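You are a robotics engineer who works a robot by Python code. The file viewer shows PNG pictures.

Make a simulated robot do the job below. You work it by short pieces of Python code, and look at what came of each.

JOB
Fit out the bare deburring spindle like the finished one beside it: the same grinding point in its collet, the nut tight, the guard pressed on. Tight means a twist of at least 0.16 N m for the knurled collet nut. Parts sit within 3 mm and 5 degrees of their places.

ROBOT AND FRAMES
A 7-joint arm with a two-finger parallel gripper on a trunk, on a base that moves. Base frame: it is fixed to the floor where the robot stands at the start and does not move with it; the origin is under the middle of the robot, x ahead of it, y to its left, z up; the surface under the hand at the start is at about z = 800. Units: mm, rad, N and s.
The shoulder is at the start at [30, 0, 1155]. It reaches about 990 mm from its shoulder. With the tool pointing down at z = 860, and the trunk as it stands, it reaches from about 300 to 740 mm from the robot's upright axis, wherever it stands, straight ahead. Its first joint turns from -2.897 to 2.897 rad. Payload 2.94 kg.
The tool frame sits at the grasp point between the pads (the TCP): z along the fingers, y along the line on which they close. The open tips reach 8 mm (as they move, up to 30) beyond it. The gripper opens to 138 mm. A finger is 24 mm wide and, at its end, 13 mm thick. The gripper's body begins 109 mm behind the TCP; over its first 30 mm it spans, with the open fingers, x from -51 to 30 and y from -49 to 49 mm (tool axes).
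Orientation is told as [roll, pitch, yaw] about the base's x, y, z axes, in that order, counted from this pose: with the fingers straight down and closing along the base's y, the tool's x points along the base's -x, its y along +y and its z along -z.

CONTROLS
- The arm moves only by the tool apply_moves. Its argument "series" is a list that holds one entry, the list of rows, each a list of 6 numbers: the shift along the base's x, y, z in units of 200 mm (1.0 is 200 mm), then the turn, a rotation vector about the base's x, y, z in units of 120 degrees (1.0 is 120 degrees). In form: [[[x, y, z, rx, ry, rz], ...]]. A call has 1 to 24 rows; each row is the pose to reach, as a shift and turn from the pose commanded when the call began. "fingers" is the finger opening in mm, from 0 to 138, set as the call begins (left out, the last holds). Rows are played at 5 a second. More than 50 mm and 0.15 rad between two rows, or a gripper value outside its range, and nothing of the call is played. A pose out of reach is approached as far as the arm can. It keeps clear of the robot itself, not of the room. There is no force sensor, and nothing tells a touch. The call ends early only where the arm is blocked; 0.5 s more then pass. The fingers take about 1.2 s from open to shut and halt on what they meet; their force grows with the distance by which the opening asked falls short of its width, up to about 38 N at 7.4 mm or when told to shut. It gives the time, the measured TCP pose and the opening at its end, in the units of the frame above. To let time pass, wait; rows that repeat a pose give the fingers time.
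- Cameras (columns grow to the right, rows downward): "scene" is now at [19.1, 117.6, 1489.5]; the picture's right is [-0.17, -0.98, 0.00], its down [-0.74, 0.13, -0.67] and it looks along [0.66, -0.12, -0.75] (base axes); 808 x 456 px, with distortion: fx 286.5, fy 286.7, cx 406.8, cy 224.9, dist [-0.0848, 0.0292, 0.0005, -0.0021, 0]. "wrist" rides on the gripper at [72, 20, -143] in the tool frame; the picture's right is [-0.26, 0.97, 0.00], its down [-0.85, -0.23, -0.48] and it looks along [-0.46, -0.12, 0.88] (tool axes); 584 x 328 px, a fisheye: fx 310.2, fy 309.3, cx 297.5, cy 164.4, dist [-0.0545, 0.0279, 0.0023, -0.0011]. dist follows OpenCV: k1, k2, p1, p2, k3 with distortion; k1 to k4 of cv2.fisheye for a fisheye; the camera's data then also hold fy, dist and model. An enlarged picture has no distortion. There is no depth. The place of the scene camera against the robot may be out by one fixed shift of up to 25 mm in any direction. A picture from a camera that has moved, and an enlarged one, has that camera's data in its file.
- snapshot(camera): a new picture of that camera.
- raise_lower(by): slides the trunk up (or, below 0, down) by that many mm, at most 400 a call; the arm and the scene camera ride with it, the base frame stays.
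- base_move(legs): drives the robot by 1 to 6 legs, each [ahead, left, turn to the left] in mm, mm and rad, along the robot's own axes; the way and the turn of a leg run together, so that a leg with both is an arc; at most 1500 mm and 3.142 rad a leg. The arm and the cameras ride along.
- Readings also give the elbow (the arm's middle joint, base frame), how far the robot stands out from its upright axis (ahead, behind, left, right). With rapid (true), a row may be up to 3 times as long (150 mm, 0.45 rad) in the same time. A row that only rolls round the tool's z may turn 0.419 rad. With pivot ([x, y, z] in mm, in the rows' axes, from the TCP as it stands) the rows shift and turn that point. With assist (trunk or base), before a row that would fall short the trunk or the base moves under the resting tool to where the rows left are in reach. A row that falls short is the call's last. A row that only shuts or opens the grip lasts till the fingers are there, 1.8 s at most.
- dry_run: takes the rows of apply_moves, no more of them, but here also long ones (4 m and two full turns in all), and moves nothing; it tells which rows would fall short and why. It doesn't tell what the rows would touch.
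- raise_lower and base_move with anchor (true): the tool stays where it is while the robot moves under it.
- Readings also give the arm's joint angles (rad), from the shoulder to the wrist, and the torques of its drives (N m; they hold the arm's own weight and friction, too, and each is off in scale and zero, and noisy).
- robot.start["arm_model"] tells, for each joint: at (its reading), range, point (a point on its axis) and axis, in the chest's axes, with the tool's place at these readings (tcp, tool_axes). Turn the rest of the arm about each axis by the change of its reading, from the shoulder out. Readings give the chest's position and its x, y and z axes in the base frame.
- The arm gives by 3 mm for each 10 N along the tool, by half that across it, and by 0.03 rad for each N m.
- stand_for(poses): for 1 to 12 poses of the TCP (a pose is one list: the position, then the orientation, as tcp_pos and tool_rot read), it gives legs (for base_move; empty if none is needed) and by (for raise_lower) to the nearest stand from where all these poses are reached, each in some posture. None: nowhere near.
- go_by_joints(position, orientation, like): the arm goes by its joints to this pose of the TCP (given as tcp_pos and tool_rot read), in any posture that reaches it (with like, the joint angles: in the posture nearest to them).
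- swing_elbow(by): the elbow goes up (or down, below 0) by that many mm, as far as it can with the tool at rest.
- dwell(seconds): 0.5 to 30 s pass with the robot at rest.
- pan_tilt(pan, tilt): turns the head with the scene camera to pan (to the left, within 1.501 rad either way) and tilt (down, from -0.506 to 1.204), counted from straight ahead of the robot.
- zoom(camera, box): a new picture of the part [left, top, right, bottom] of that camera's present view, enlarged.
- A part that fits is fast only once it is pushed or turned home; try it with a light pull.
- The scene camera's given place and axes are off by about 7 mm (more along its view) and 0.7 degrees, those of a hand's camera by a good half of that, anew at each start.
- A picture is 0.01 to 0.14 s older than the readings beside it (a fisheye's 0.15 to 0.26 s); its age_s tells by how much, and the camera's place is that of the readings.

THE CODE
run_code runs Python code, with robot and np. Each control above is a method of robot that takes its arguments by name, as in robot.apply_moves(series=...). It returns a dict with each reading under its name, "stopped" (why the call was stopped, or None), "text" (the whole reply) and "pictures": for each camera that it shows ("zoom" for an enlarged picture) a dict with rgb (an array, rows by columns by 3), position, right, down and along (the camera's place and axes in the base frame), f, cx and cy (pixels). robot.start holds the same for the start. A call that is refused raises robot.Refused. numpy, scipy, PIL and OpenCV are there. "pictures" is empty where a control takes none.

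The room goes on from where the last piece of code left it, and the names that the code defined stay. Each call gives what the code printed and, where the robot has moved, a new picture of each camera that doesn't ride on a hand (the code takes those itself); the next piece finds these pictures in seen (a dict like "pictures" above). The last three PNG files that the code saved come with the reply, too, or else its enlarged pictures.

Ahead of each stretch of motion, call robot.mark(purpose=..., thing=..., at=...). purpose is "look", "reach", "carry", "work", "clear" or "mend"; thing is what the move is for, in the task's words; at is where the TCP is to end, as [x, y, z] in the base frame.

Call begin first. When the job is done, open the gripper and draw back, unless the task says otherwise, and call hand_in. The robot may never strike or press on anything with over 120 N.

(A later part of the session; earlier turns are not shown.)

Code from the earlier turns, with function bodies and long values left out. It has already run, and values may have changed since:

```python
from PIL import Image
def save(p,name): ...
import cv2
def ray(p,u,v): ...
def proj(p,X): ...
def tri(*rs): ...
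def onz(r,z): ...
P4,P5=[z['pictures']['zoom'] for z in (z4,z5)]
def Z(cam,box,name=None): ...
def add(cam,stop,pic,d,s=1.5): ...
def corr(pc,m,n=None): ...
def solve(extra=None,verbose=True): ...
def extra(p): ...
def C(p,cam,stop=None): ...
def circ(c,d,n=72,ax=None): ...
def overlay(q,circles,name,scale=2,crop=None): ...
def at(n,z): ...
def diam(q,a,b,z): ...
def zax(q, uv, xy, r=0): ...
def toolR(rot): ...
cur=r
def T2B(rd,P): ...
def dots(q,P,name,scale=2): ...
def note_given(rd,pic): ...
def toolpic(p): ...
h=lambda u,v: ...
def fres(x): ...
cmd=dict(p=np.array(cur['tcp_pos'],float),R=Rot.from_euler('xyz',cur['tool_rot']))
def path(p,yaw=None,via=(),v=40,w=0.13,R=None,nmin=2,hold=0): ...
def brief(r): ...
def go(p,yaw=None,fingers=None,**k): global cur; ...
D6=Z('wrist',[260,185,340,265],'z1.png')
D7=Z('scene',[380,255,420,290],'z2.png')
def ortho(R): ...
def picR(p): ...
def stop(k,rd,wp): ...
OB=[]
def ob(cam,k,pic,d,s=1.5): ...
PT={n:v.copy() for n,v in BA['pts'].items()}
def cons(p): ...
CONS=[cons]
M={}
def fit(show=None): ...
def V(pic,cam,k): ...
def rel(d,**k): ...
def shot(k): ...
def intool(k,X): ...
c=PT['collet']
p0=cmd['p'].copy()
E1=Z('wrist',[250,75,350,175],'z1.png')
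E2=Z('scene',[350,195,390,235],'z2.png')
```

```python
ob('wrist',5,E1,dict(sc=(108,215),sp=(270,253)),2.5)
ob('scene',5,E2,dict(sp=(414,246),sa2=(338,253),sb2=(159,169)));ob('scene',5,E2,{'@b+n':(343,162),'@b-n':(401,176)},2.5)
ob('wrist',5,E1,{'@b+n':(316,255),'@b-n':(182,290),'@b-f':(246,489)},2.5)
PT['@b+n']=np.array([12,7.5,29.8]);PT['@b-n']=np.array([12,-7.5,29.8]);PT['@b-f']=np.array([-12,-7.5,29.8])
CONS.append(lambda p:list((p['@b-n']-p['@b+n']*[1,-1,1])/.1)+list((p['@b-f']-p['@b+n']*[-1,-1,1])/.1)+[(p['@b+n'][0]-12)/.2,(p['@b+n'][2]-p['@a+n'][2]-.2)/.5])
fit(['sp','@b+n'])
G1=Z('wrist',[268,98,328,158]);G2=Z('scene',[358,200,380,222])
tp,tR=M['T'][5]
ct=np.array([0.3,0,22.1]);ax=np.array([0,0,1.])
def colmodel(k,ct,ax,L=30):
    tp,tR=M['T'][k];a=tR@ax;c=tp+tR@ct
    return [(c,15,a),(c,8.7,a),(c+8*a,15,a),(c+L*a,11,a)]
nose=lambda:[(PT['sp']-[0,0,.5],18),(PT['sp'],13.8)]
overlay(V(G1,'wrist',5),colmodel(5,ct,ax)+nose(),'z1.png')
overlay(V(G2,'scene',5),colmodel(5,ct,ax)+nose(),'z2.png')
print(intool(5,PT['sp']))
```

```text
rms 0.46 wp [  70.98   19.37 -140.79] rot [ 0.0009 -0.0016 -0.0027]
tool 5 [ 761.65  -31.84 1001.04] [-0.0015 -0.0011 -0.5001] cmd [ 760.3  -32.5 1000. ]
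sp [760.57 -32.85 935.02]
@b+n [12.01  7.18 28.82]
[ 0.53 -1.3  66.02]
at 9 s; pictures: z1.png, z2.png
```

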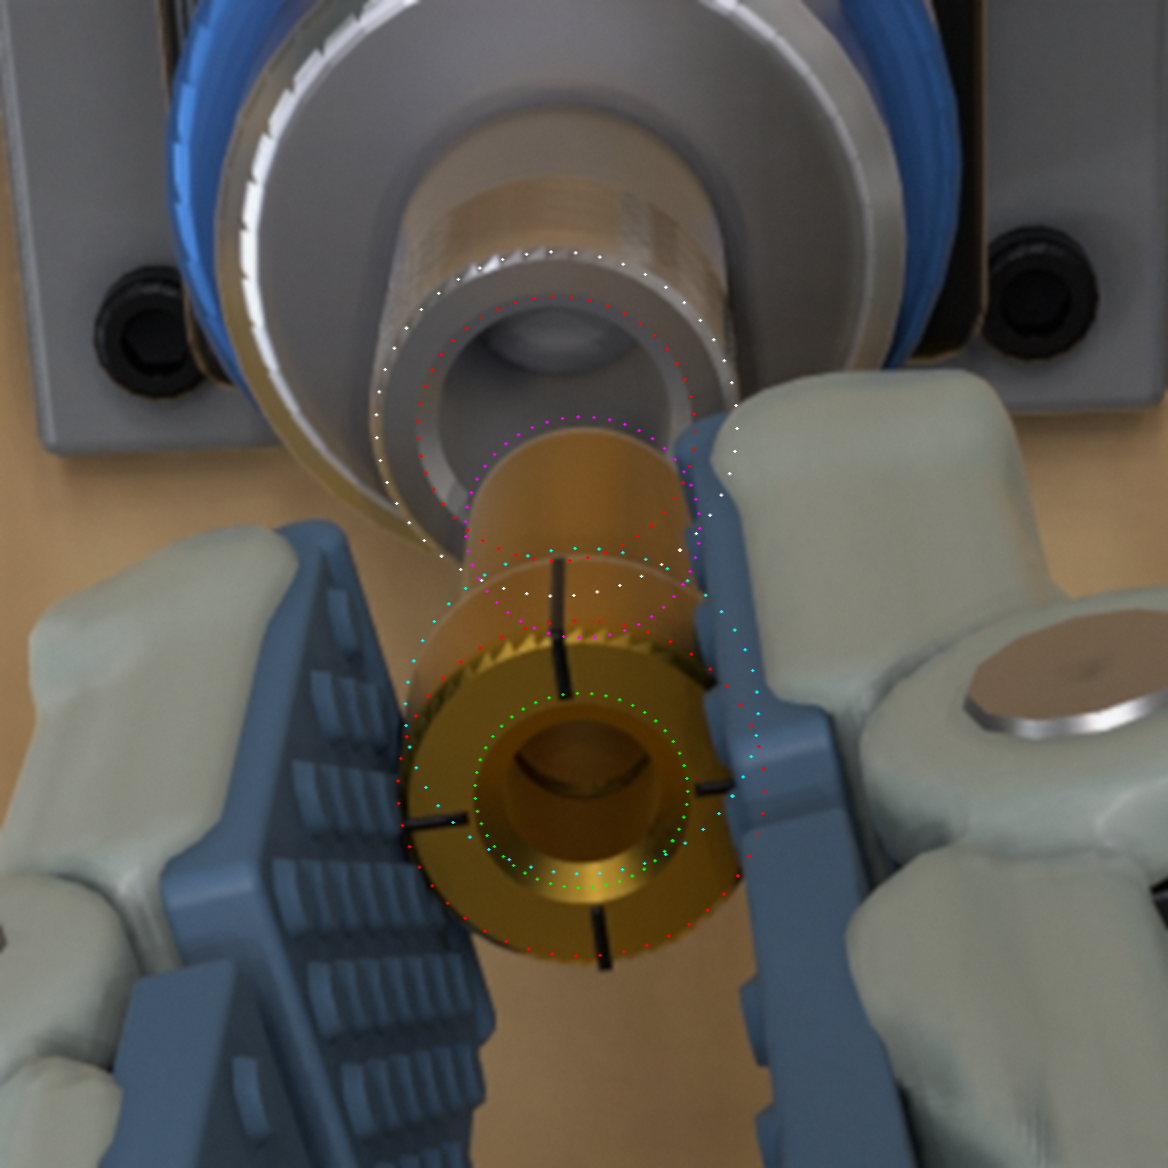

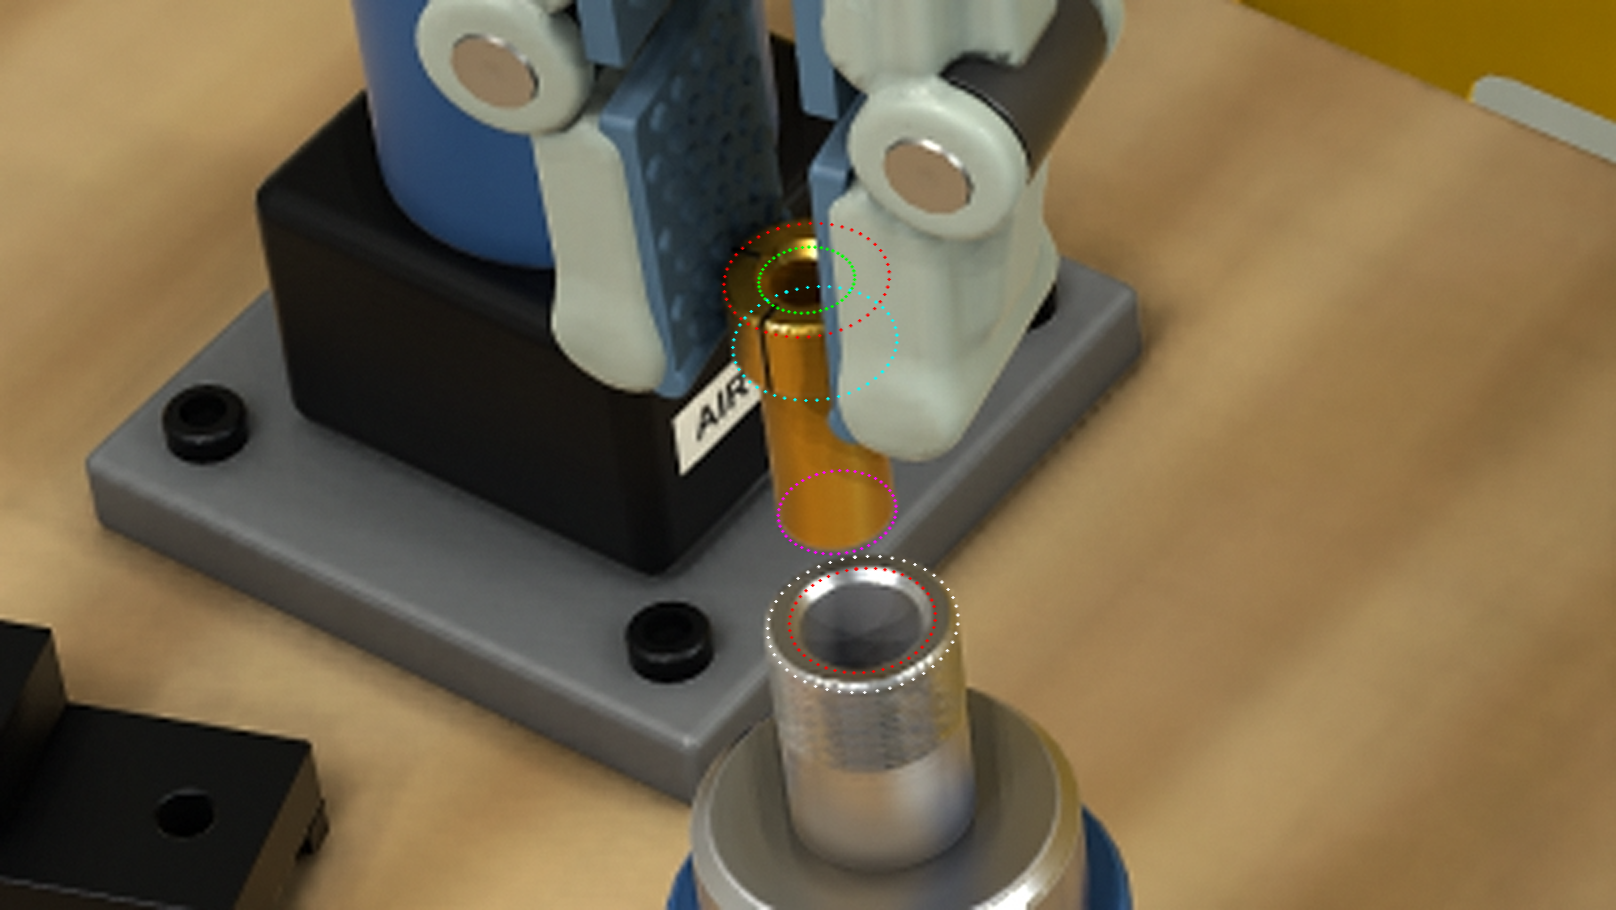

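```python
rel([-1.1,-1.0,-12.4],v=8)
W6=shot(6)
G1=Z('wrist',[268,98,328,158]);G2=Z('scene',[358,200,380,222])
M['T'][6]=(M['T'][5][0]+[-1.1,-1,-12.4],M['T'][5][1])
ct=np.array([0.1,0,21.7])
overlay(V(G1,'wrist',6),colmodel(6,ct,ax)+nose(),'z1.png')
overlay(V(G2,'scene',6),colmodel(6,ct,ax)+nose(),'z2.png')
```

```text
{'stopped': None, 'time_s': 10.1, 'tcp_pos': [762.3, -33.3, 986.4], 'tool_rot': [-0.003, 0.0, -0.5], 'opening': 14.7, 'joint angles': [-0.288, 0.639, -0.079, 1.518, 0.054, 0.988, 0.698], 'joint torques': [0.27, -14.73, -0.17, -5.3, 0.01, -0.03, 0.1], 'trunk travel left (down, up)': [-375.0, 79.0]}
at 10 s; pictures: scene, z1.png, z2.png
```

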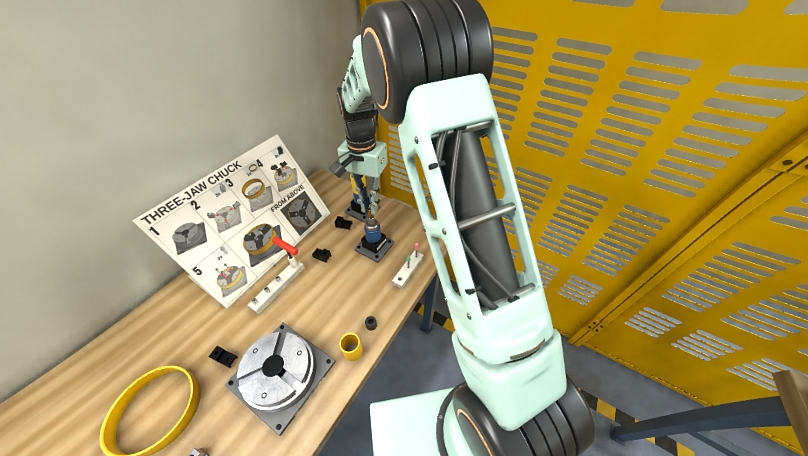

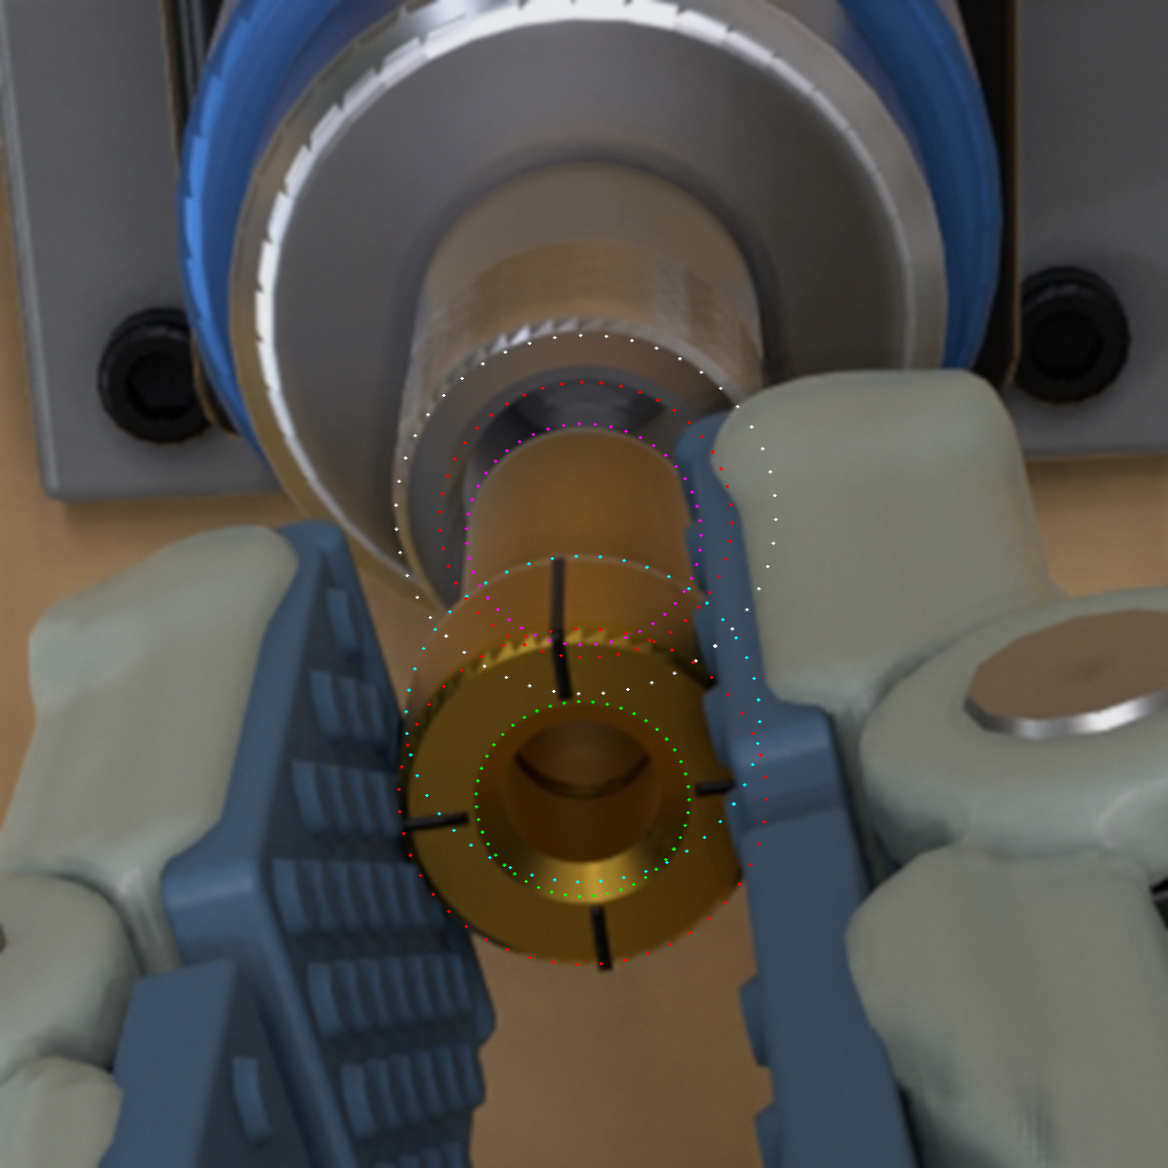

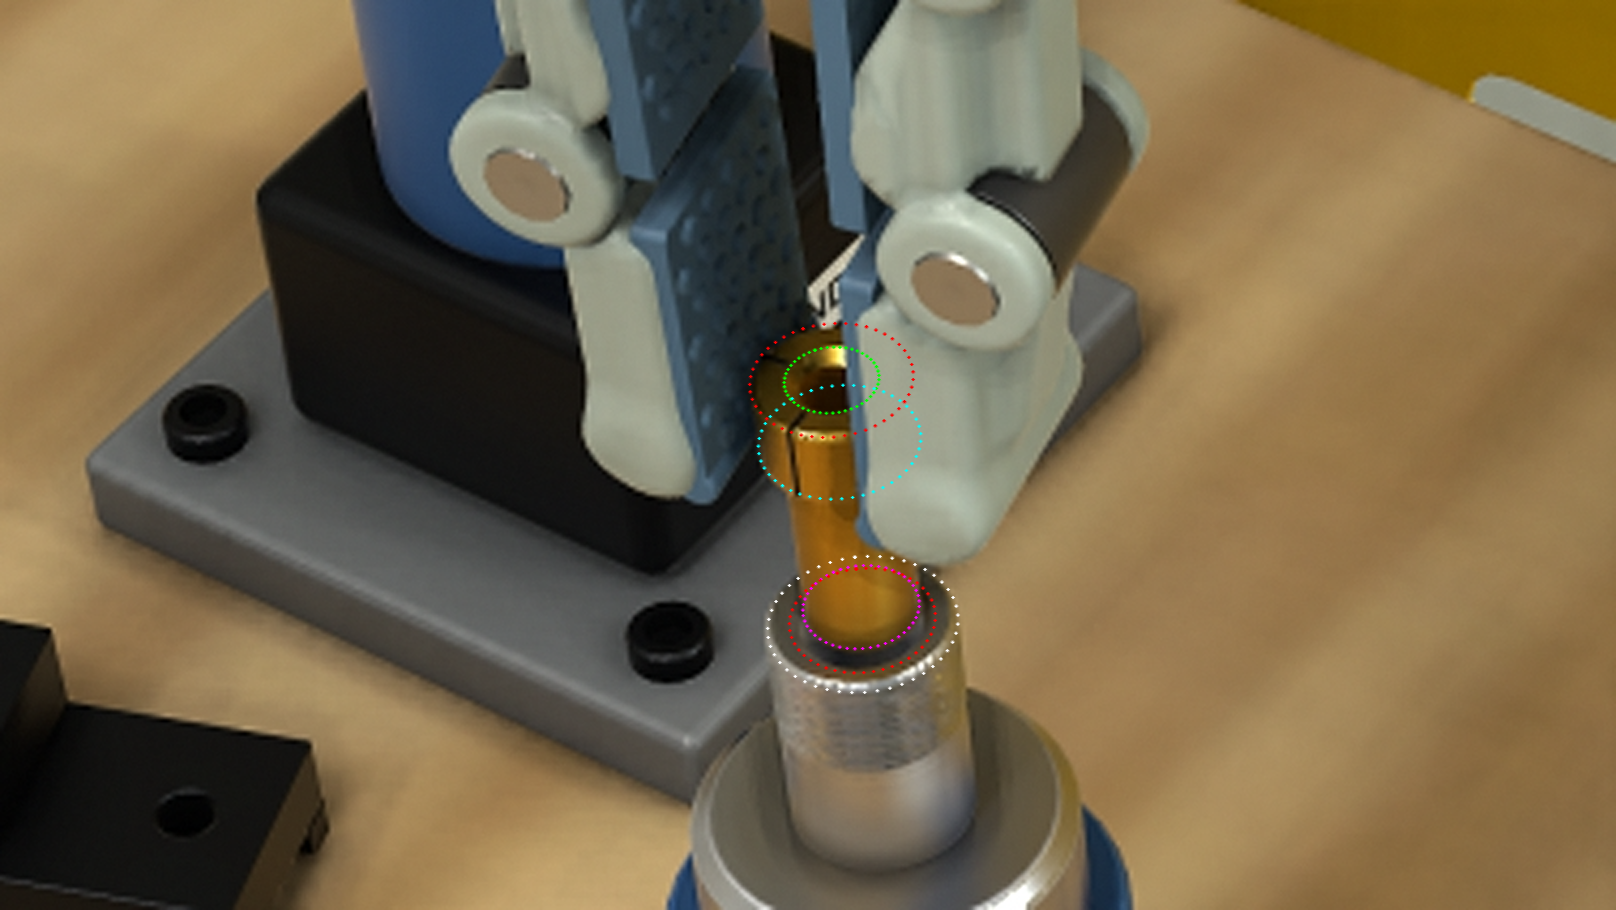

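```python
p0=cmd['p'].copy()
go(p0+[-0.5,0.3,-24.3],via=[p0+[-0.5,0.3,-1.5]],v=5)
W7=shot(7)
G1=Z('wrist',[268,98,328,158],'z1.png');G2=Z('scene',[358,203,382,230],'z2.png')
```

```text
{'stopped': None, 'time_s': 11.8, 'tcp_pos': [759.8, -32.8, 964.9], 'tool_rot': [0.005, -0.005, -0.499], 'opening': 14.7, 'joint angles': [-0.286, 0.663, -0.075, 1.545, 0.059, 0.93, 0.693], 'joint torques': [0.88, -9.99, -0.49, -2.29, -0.29, 0.49, 0.09], 'trunk travel left (down, up)': [-375.0, 79.0]}
at 12 s; pictures: scene, z1.png, z2.png
```

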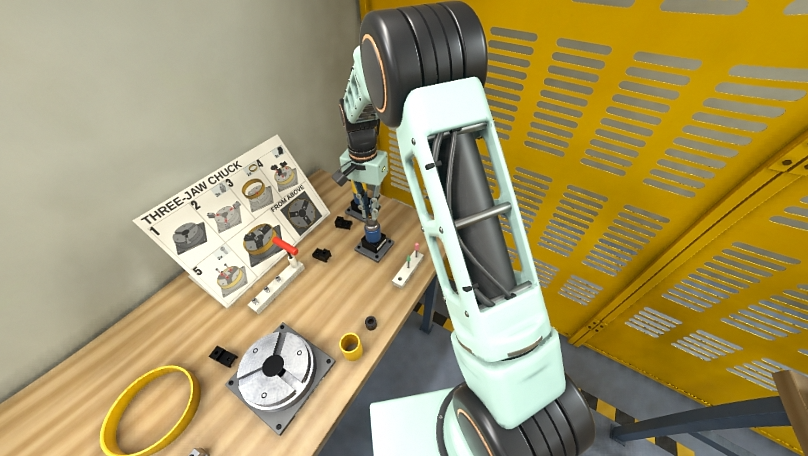

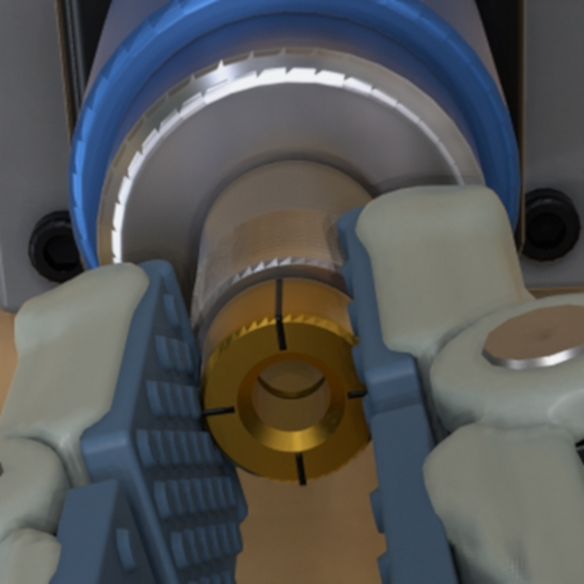

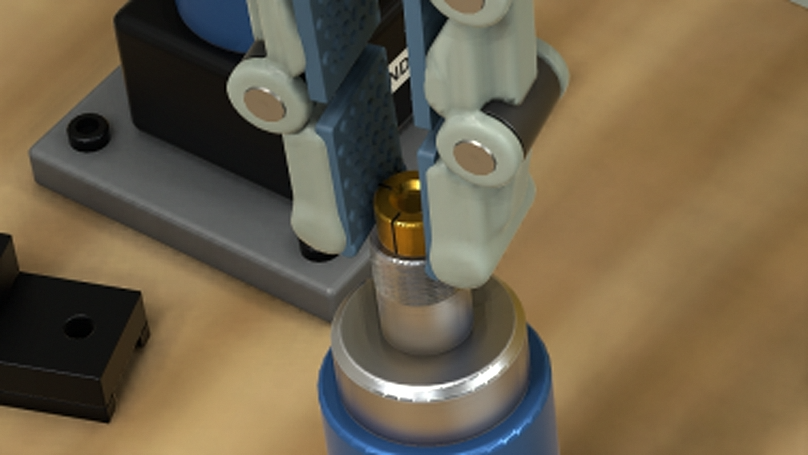

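```python
n=PT['nut'];p=PT['ptop']
N1=Z('scene',[360,312,382,334])
overlay(V(P5,'wrist',0),[(n,27),(n,16),(n-[0,0,1.5],13),(n-[0,0,6],13),(n-[0,0,25],28)],'z1.png',scale=5,crop=(180,395,330,550))
overlay(V(N1,'scene',7),[(n,27),(n,16),(n-[0,0,1.5],13),(n-[0,0,6],13),(n-[0,0,25],28)],'z2.png',scale=3,crop=(250,80,560,400))
overlay(V(D6,'wrist',2),[(p,9),(p-[0,0,1.5],12),(p-[0,0,20],12),(p-[0,0,40],6)],'z3.png',scale=3,crop=(200,130,420,560))
```

```text
at 12 s; pictures: z1.png, z2.png, z3.png
```

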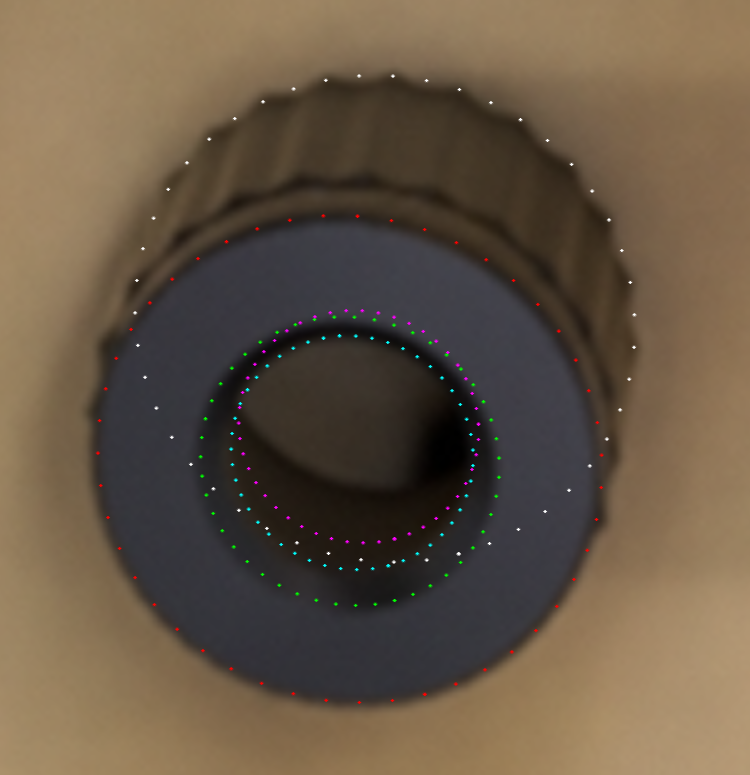

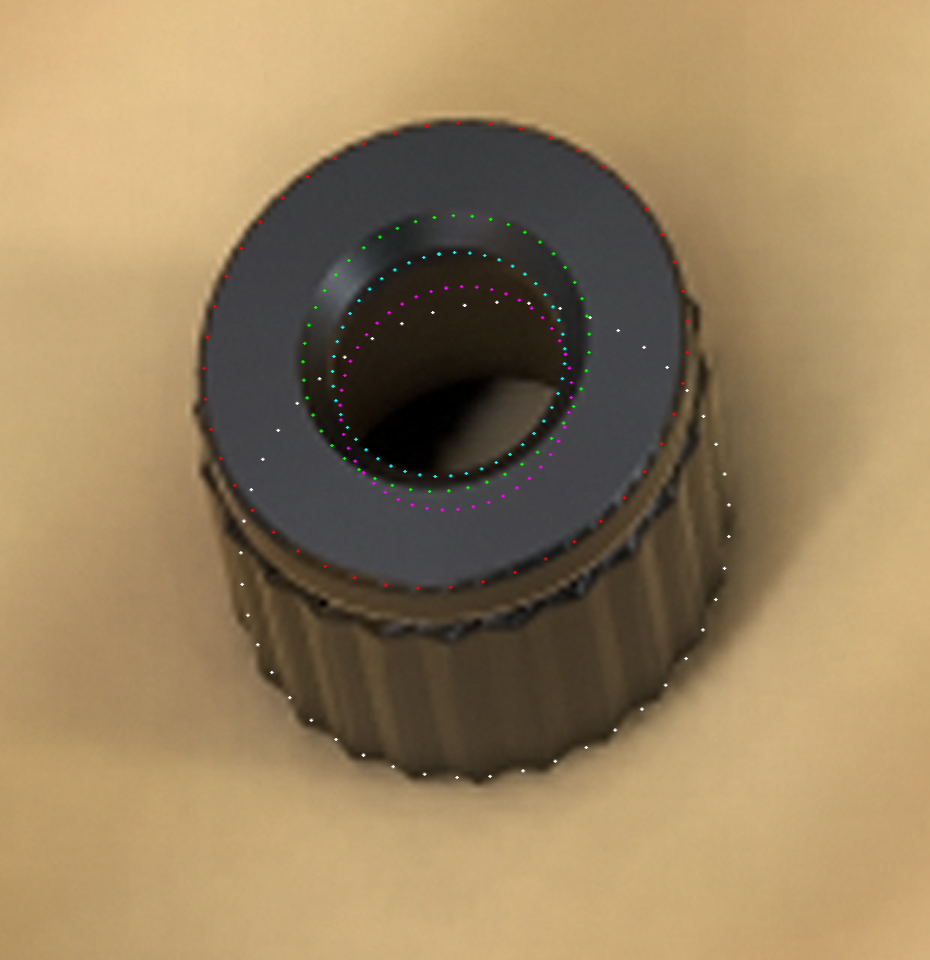

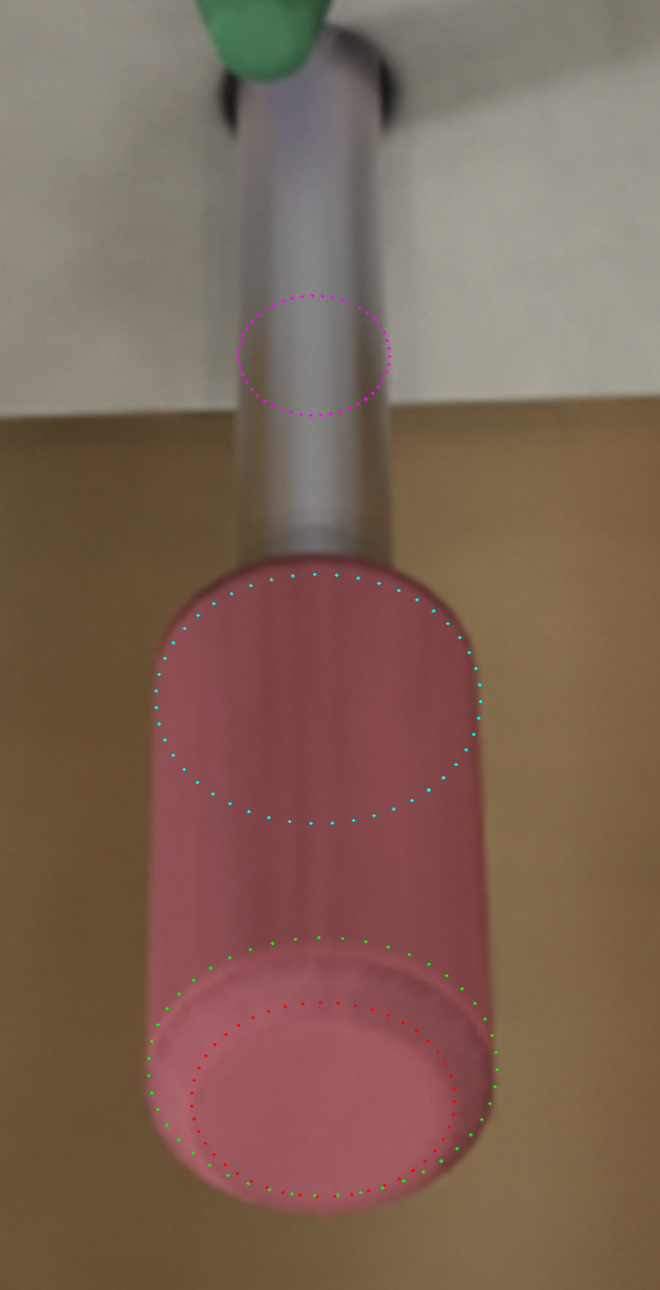

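```python
robot.mark(purpose='clear',thing='collet',at=[759,-33,1000])
rel([0,0,0],fingers=32,nmin=1)
robot.mark(purpose='reach',thing='pink grinding point',at=[690,-152,885])
p0=cmd['p'].copy()
go([689.2,-151.2,915],via=[p0+[0,0,45],[720,-100,1005],[689.2,-151.2,965]],v=34)
W8=shot(8)
H1=Z('wrist',[250,65,350,185],'z1.png');H2=Z('scene',[398,228,438,282],'z2.png');H3=Z('scene',[358,203,382,230],'z3.png')
```

```text
{'stopped': None, 'time_s': 12.4, 'tcp_pos': [758.5, -32.6, 964.3], 'tool_rot': [-0.005, -0.007, -0.5], 'opening': 31.9, 'joint angles': [-0.291, 0.663, -0.08, 1.552, 0.054, 0.925, 0.7], 'joint torques': [-0.08, -12.2, -0.45, -3.91, -0.02, 0.16, 0.15], 'trunk travel left (down, up)': [-375.0, 79.0]}
{'stopped': None, 'time_s': 14.7, 'tcp_pos': [688.4, -152.5, 913.4], 'tool_rot': [-0.006, -0.001, -0.501], 'opening': 31.8, 'joint angles': [-0.099, 0.571, -0.099, 1.908, 0.079, 0.67, 0.457], 'joint torques': [0.0, -12.55, -0.3, -3.92, -0.04, -0.05, 0.15], 'trunk travel left (down, up)': [-375.0, 79.0]}
at 15 s; pictures: scene, z1.png, z2.png, z3.png
```

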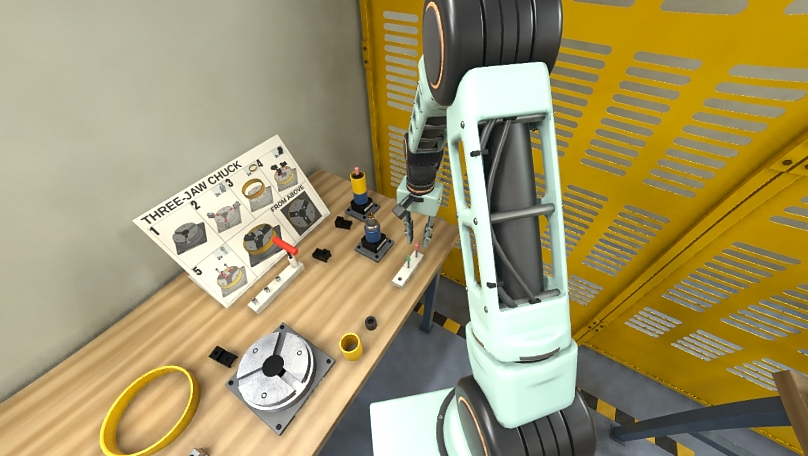

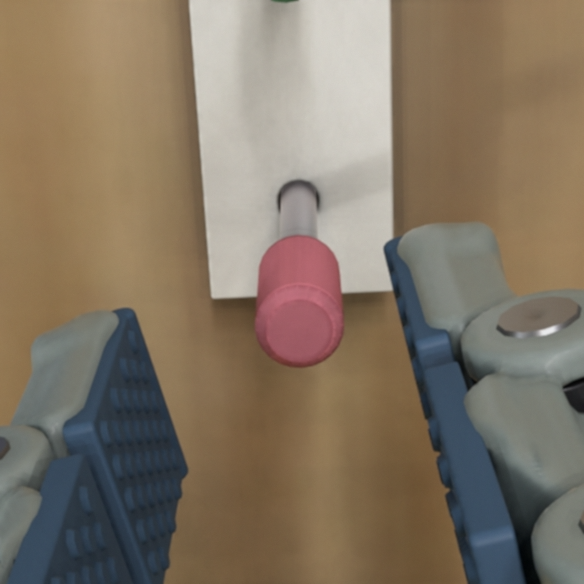

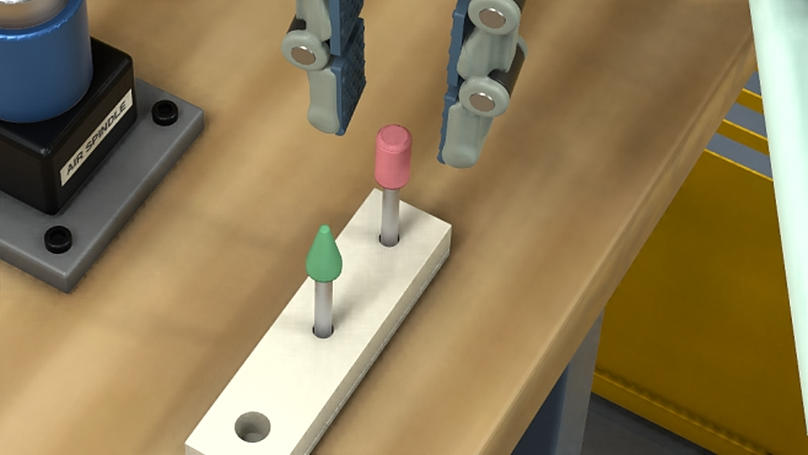

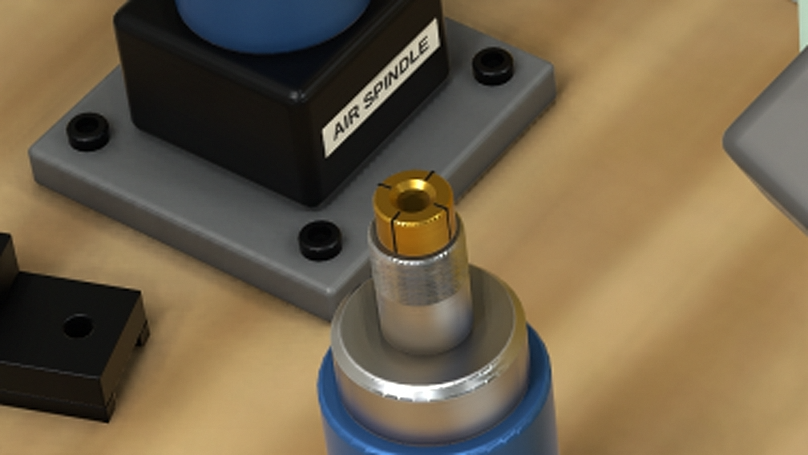

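```python
ob('wrist',8,H1,dict(ptop=(299.5,330),phole=(298.5,200),h3=(212,299)))
ob('scene',8,H2,dict(ptop=(394,135),phole=(389,239),ghole=(323,330),gtip=(324,228),sa=(58,237),sc=(165,110)))
ob('scene',8,H2,{'@a+n':(342,135),'@a+f':(366,84),'@a-n':(438,160)},2.5)
ob('scene',8,H3,dict(ctop=(413,194)));PT['ctop']=PT['sp']+[0,0,8]
CONS.append(lambda p:list((p['ctop'][:2]-p['sp'][:2])/.3))
fit(['sp','ctop','ptop','phole'])
print(intool(8,PT['ptop']),intool(8,PT['phole']))
```

```text
rms 0.48 wp [  70.91   19.31 -140.74] rot [ 0.0005 -0.0013 -0.0025]
tool 8 [ 688.86 -152.56  914.08] [-0.0056 -0.0015 -0.5006] cmd [ 689.2 -151.2  915. ]
sp [760.52 -32.65 934.96]
ctop [760.52 -32.79 944.51]
ptop [ 690.28 -150.89  874.67]
phole [ 690.48 -151.02  816.83]
[-0.39  2.37 39.4 ] [-0.54  2.67 97.24]
at 15 s; pictures: none, as the robot has not moved
```

```python
H4=Z('scene',[362,208,378,224])
c=PT['ctop'];s_=PT['sp']
overlay(V(H4,'scene',8),[(c,14),(c,8.7),(c-[0,0,8],15),(s_-[0,0,.5],18),(s_,15)],'z1.png',scale=3,crop=(280,100,540,400))
Image.fromarray(cv2.resize(H4['rgb'][100:400,280:540],None,fx=3,fy=3,interpolation=cv2.INTER_CUBIC)).save('z2.png')
c=PT['collet']
overlay(V(D7,'scene',2),[(c,14),(c,8.7),(c-[0,0,8],15)],'z3.png',scale=6,crop=(340,215,470,345))
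```

```text
at 15 s; pictures: z1.png, z2.png, z3.png
```

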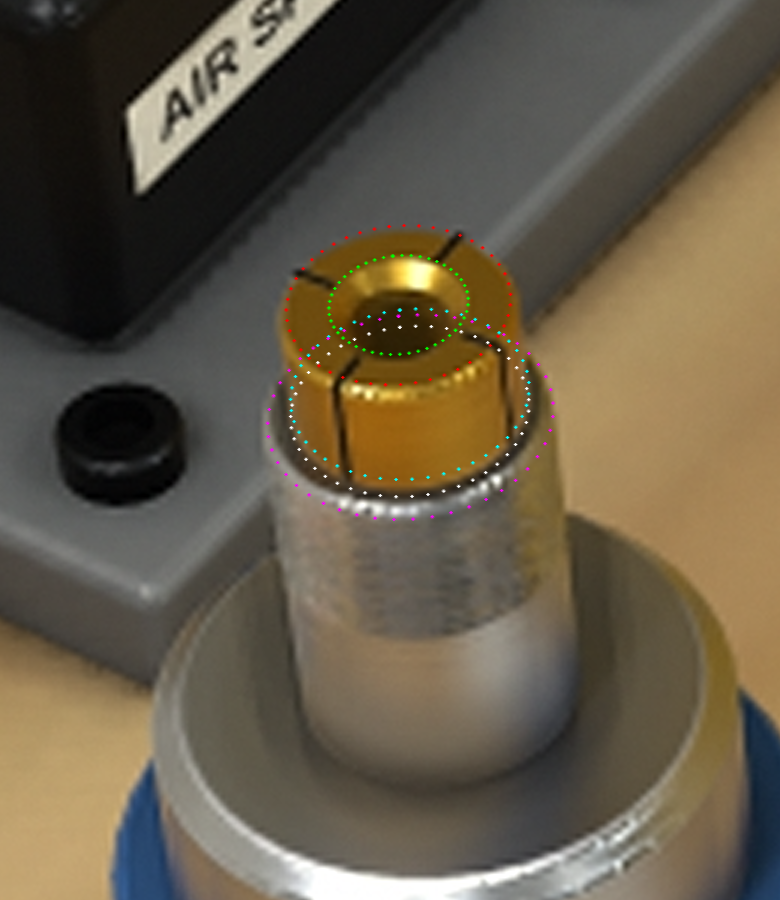

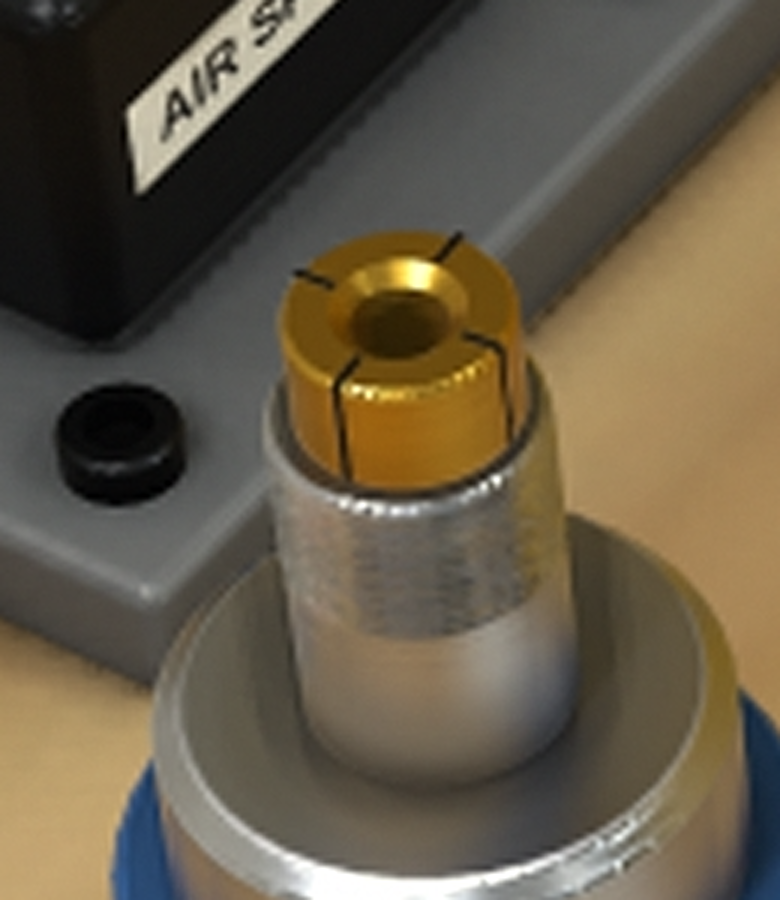

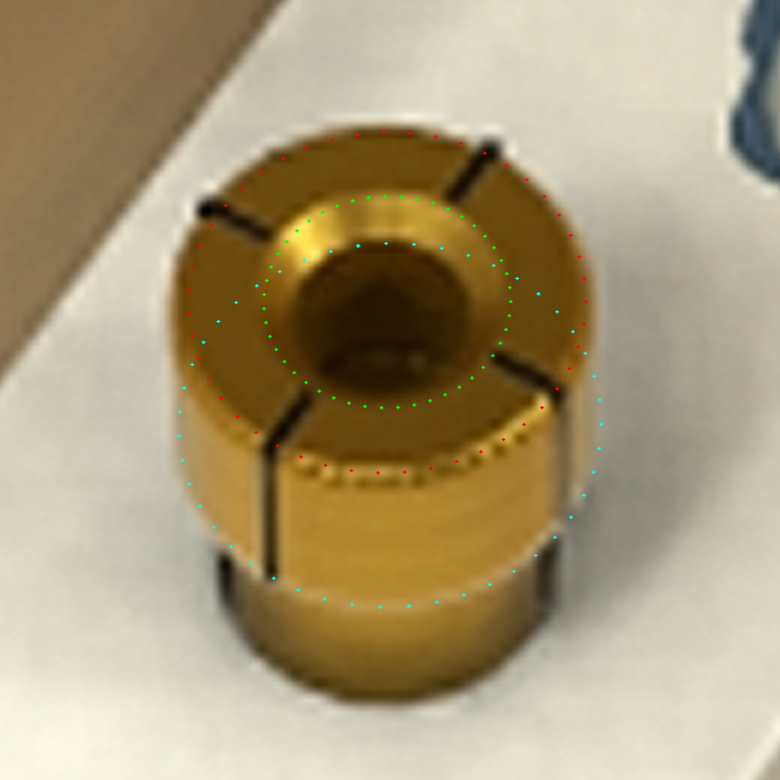

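```python
p0=cmd['p'].copy()
go(p0+[0.9,1.4,-29.8],via=[p0+[0.9,1.4,-10]],v=14)
W9=shot(9)
H1=Z('wrist',[250,85,350,185],'z1.png');H2=Z('scene',[398,228,438,282],'z2.png')
```

```text
{'stopped': None, 'time_s': 15.9, 'tcp_pos': [689.0, -149.1, 884.5], 'tool_rot': [-0.006, -0.001, -0.501], 'opening': 31.8, 'joint angles': [-0.099, 0.63, -0.093, 1.911, 0.087, 0.606, 0.457], 'joint torques': [0.07, -12.52, -0.38, -3.94, 0.0, -0.03, 0.13], 'trunk travel left (down, up)': [-375.0, 79.0]}
at 16 s; pictures: scene, z1.png, z2.png
```

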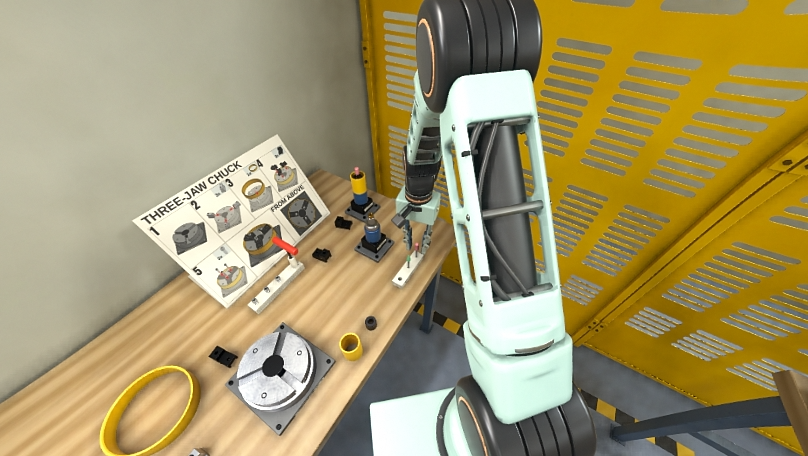

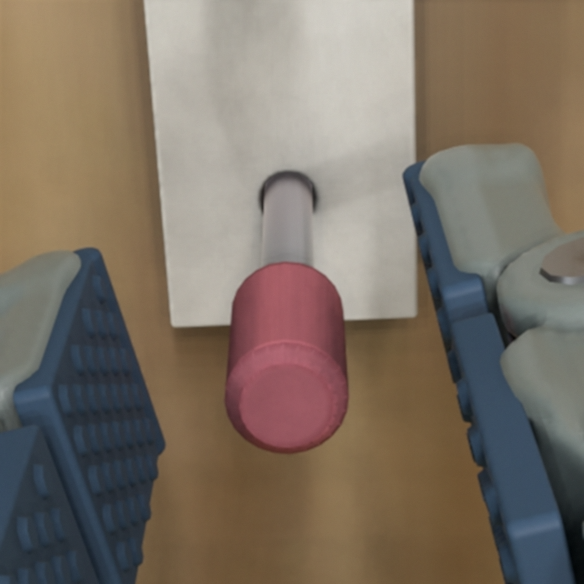

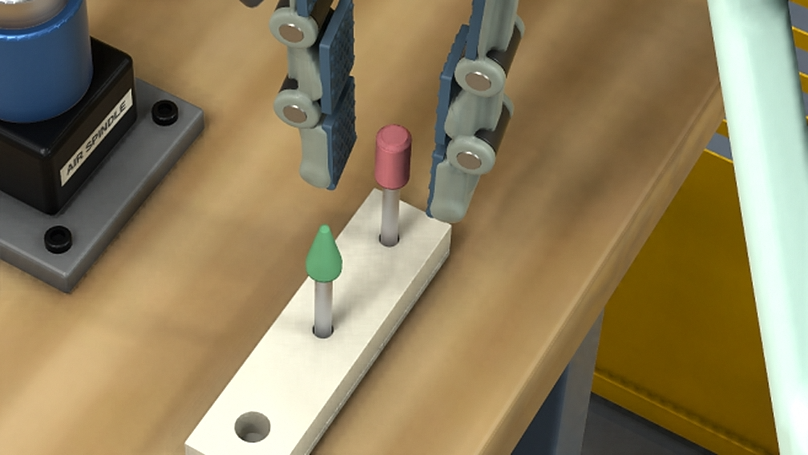

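```python
def quick(pic,uv,zt):
    # point in the tool frame on the ray through uv, at tool depth zt
    q=V(pic,'tool',0);o,d=ray(q,*uv);return (o+d*(zt-o[2])/d[2]).round(2)
print(quick(H1,(287,405),9.7),quick(H1,(288.5,198),67.5))
```

```text
[-1.23  0.42  9.7 ] [-1.09  0.79 67.5 ]
at 16 s; pictures: none, as the robot has not moved
```

```python
rel([0,0,0],fingers=0,nmin=1)
assert 8<cur['opening']<13
robot.mark(purpose='carry',thing='pink grinding point',at=[759.5,-32,990])
p0=cmd['p'].copy()
go([758.3,-32.6,1033],via=[p0+[0,0,50],p0+[0,0,120],[735,-72,1062],[758.3,-32.6,1055]],v=34)
W10=shot(10)
H1=Z('wrist',[255,75,345,175],'z1.png');H2=Z('scene',[350,180,385,226],'z2.png')
```

```text
{'stopped': None, 'time_s': 16.6, 'tcp_pos': [689.0, -149.0, 884.4], 'tool_rot': [-0.006, -0.001, -0.501], 'opening': 11.9, 'joint angles': [-0.099, 0.63, -0.093, 1.911, 0.087, 0.606, 0.457], 'joint torques': [-0.08, -12.58, -0.27, -4.2, -0.02, 0.04, 0.11], 'trunk travel left (down, up)': [-375.0, 79.0]}
{'stopped': None, 'time_s': 19.0, 'tcp_pos': [761.0, -32.3, 1030.5], 'tool_rot': [-0.006, -0.001, -0.501], 'opening': 11.9, 'joint angles': [-0.29, 0.586, -0.077, 1.477, 0.045, 1.086, 0.707], 'joint torques': [0.5, -14.7, 0.22, -5.74, 0.09, -0.05, 0.05], 'trunk travel left (down, up)': [-375.0, 79.0]}
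at 19 s; pictures: scene, z1.png, z2.png
```

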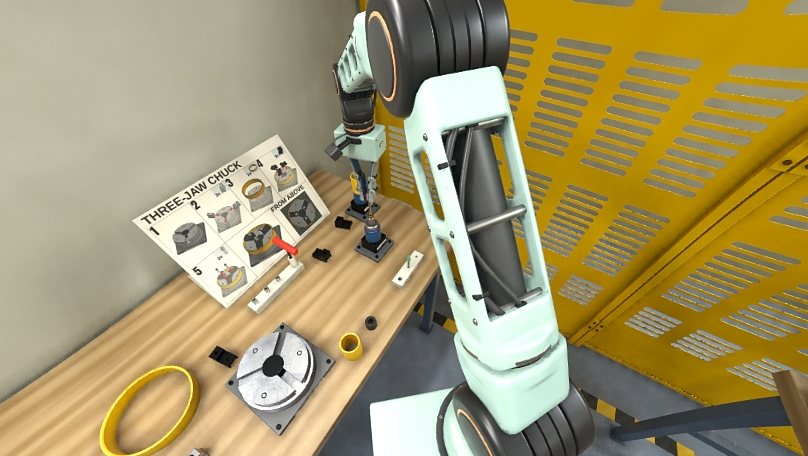

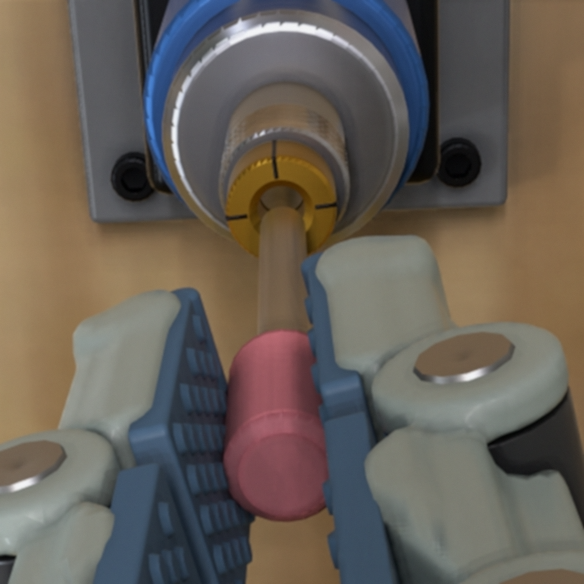

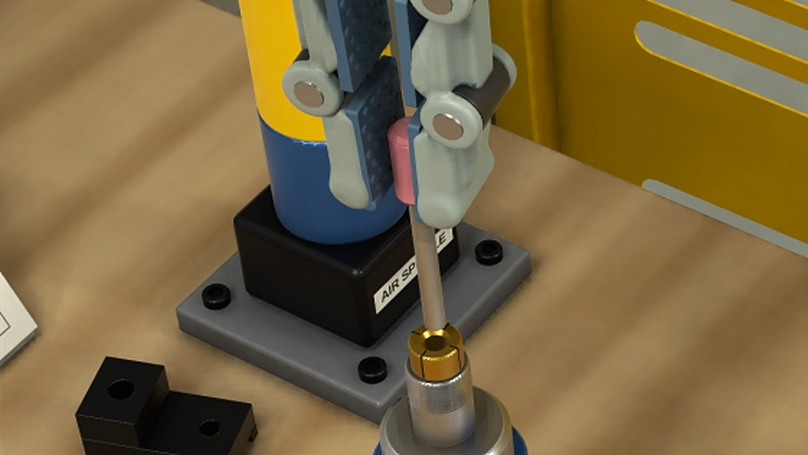

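```python
ob('wrist',10,H1,dict(ctop=(281.5,211),sc=(134,177)),1.5)
ob('scene',10,H2,{'@b+n':(370,210),'@b-n':(419,220)},4)
ob('scene',10,H2,dict(ctop=(435,339)))
OB[:]=[o for o in OB if not(o[1]==10 and o[3][0]=='@')]
fit(['sp','ctop'])
print(intool(10,PT['ctop']),quick(H1,(280.5,474),9.6))
G1=Z('wrist',[275,88,321,134]);G2=Z('scene',[360,203,378,221])
def ptmodel(k,ct,ax,L=72):
    tp,tR=M['T'][k];a=tR@ax;c=tp+tR@ct
    return [(c,8.5,a),(c+22*a,12,a),(c+(L-15)*a,6,a),(c+L*a,6,a)]
cm=lambda:[(PT['ctop'],14),(PT['ctop'],8.8)]
ct=np.array([-1.2,0,9.6]);ax=np.array([0,0,1.])
overlay(V(G1,'wrist',10),ptmodel(10,ct,ax)+cm(),'z1.png')
overlay(V(G2,'scene',10),ptmodel(10,ct,ax)+cm(),'z2.png',scale=3,crop=(260,0,560,400))
```

```text
rms 0.48 wp [  70.85   19.4  -140.83] rot [ 0.0008 -0.0022 -0.0026]
tool 10 [ 760.24  -32.33 1029.7 ] [-0.0058 -0.0003 -0.5011] cmd [ 758.3  -32.6 1033. ]
sp [760.69 -32.72 934.9 ]
ctop [760.56 -32.92 944.51]
[-0.54  0.13 85.18] [-2.08 -0.41  9.6 ]
at 19 s; pictures: z1.png, z2.png
```

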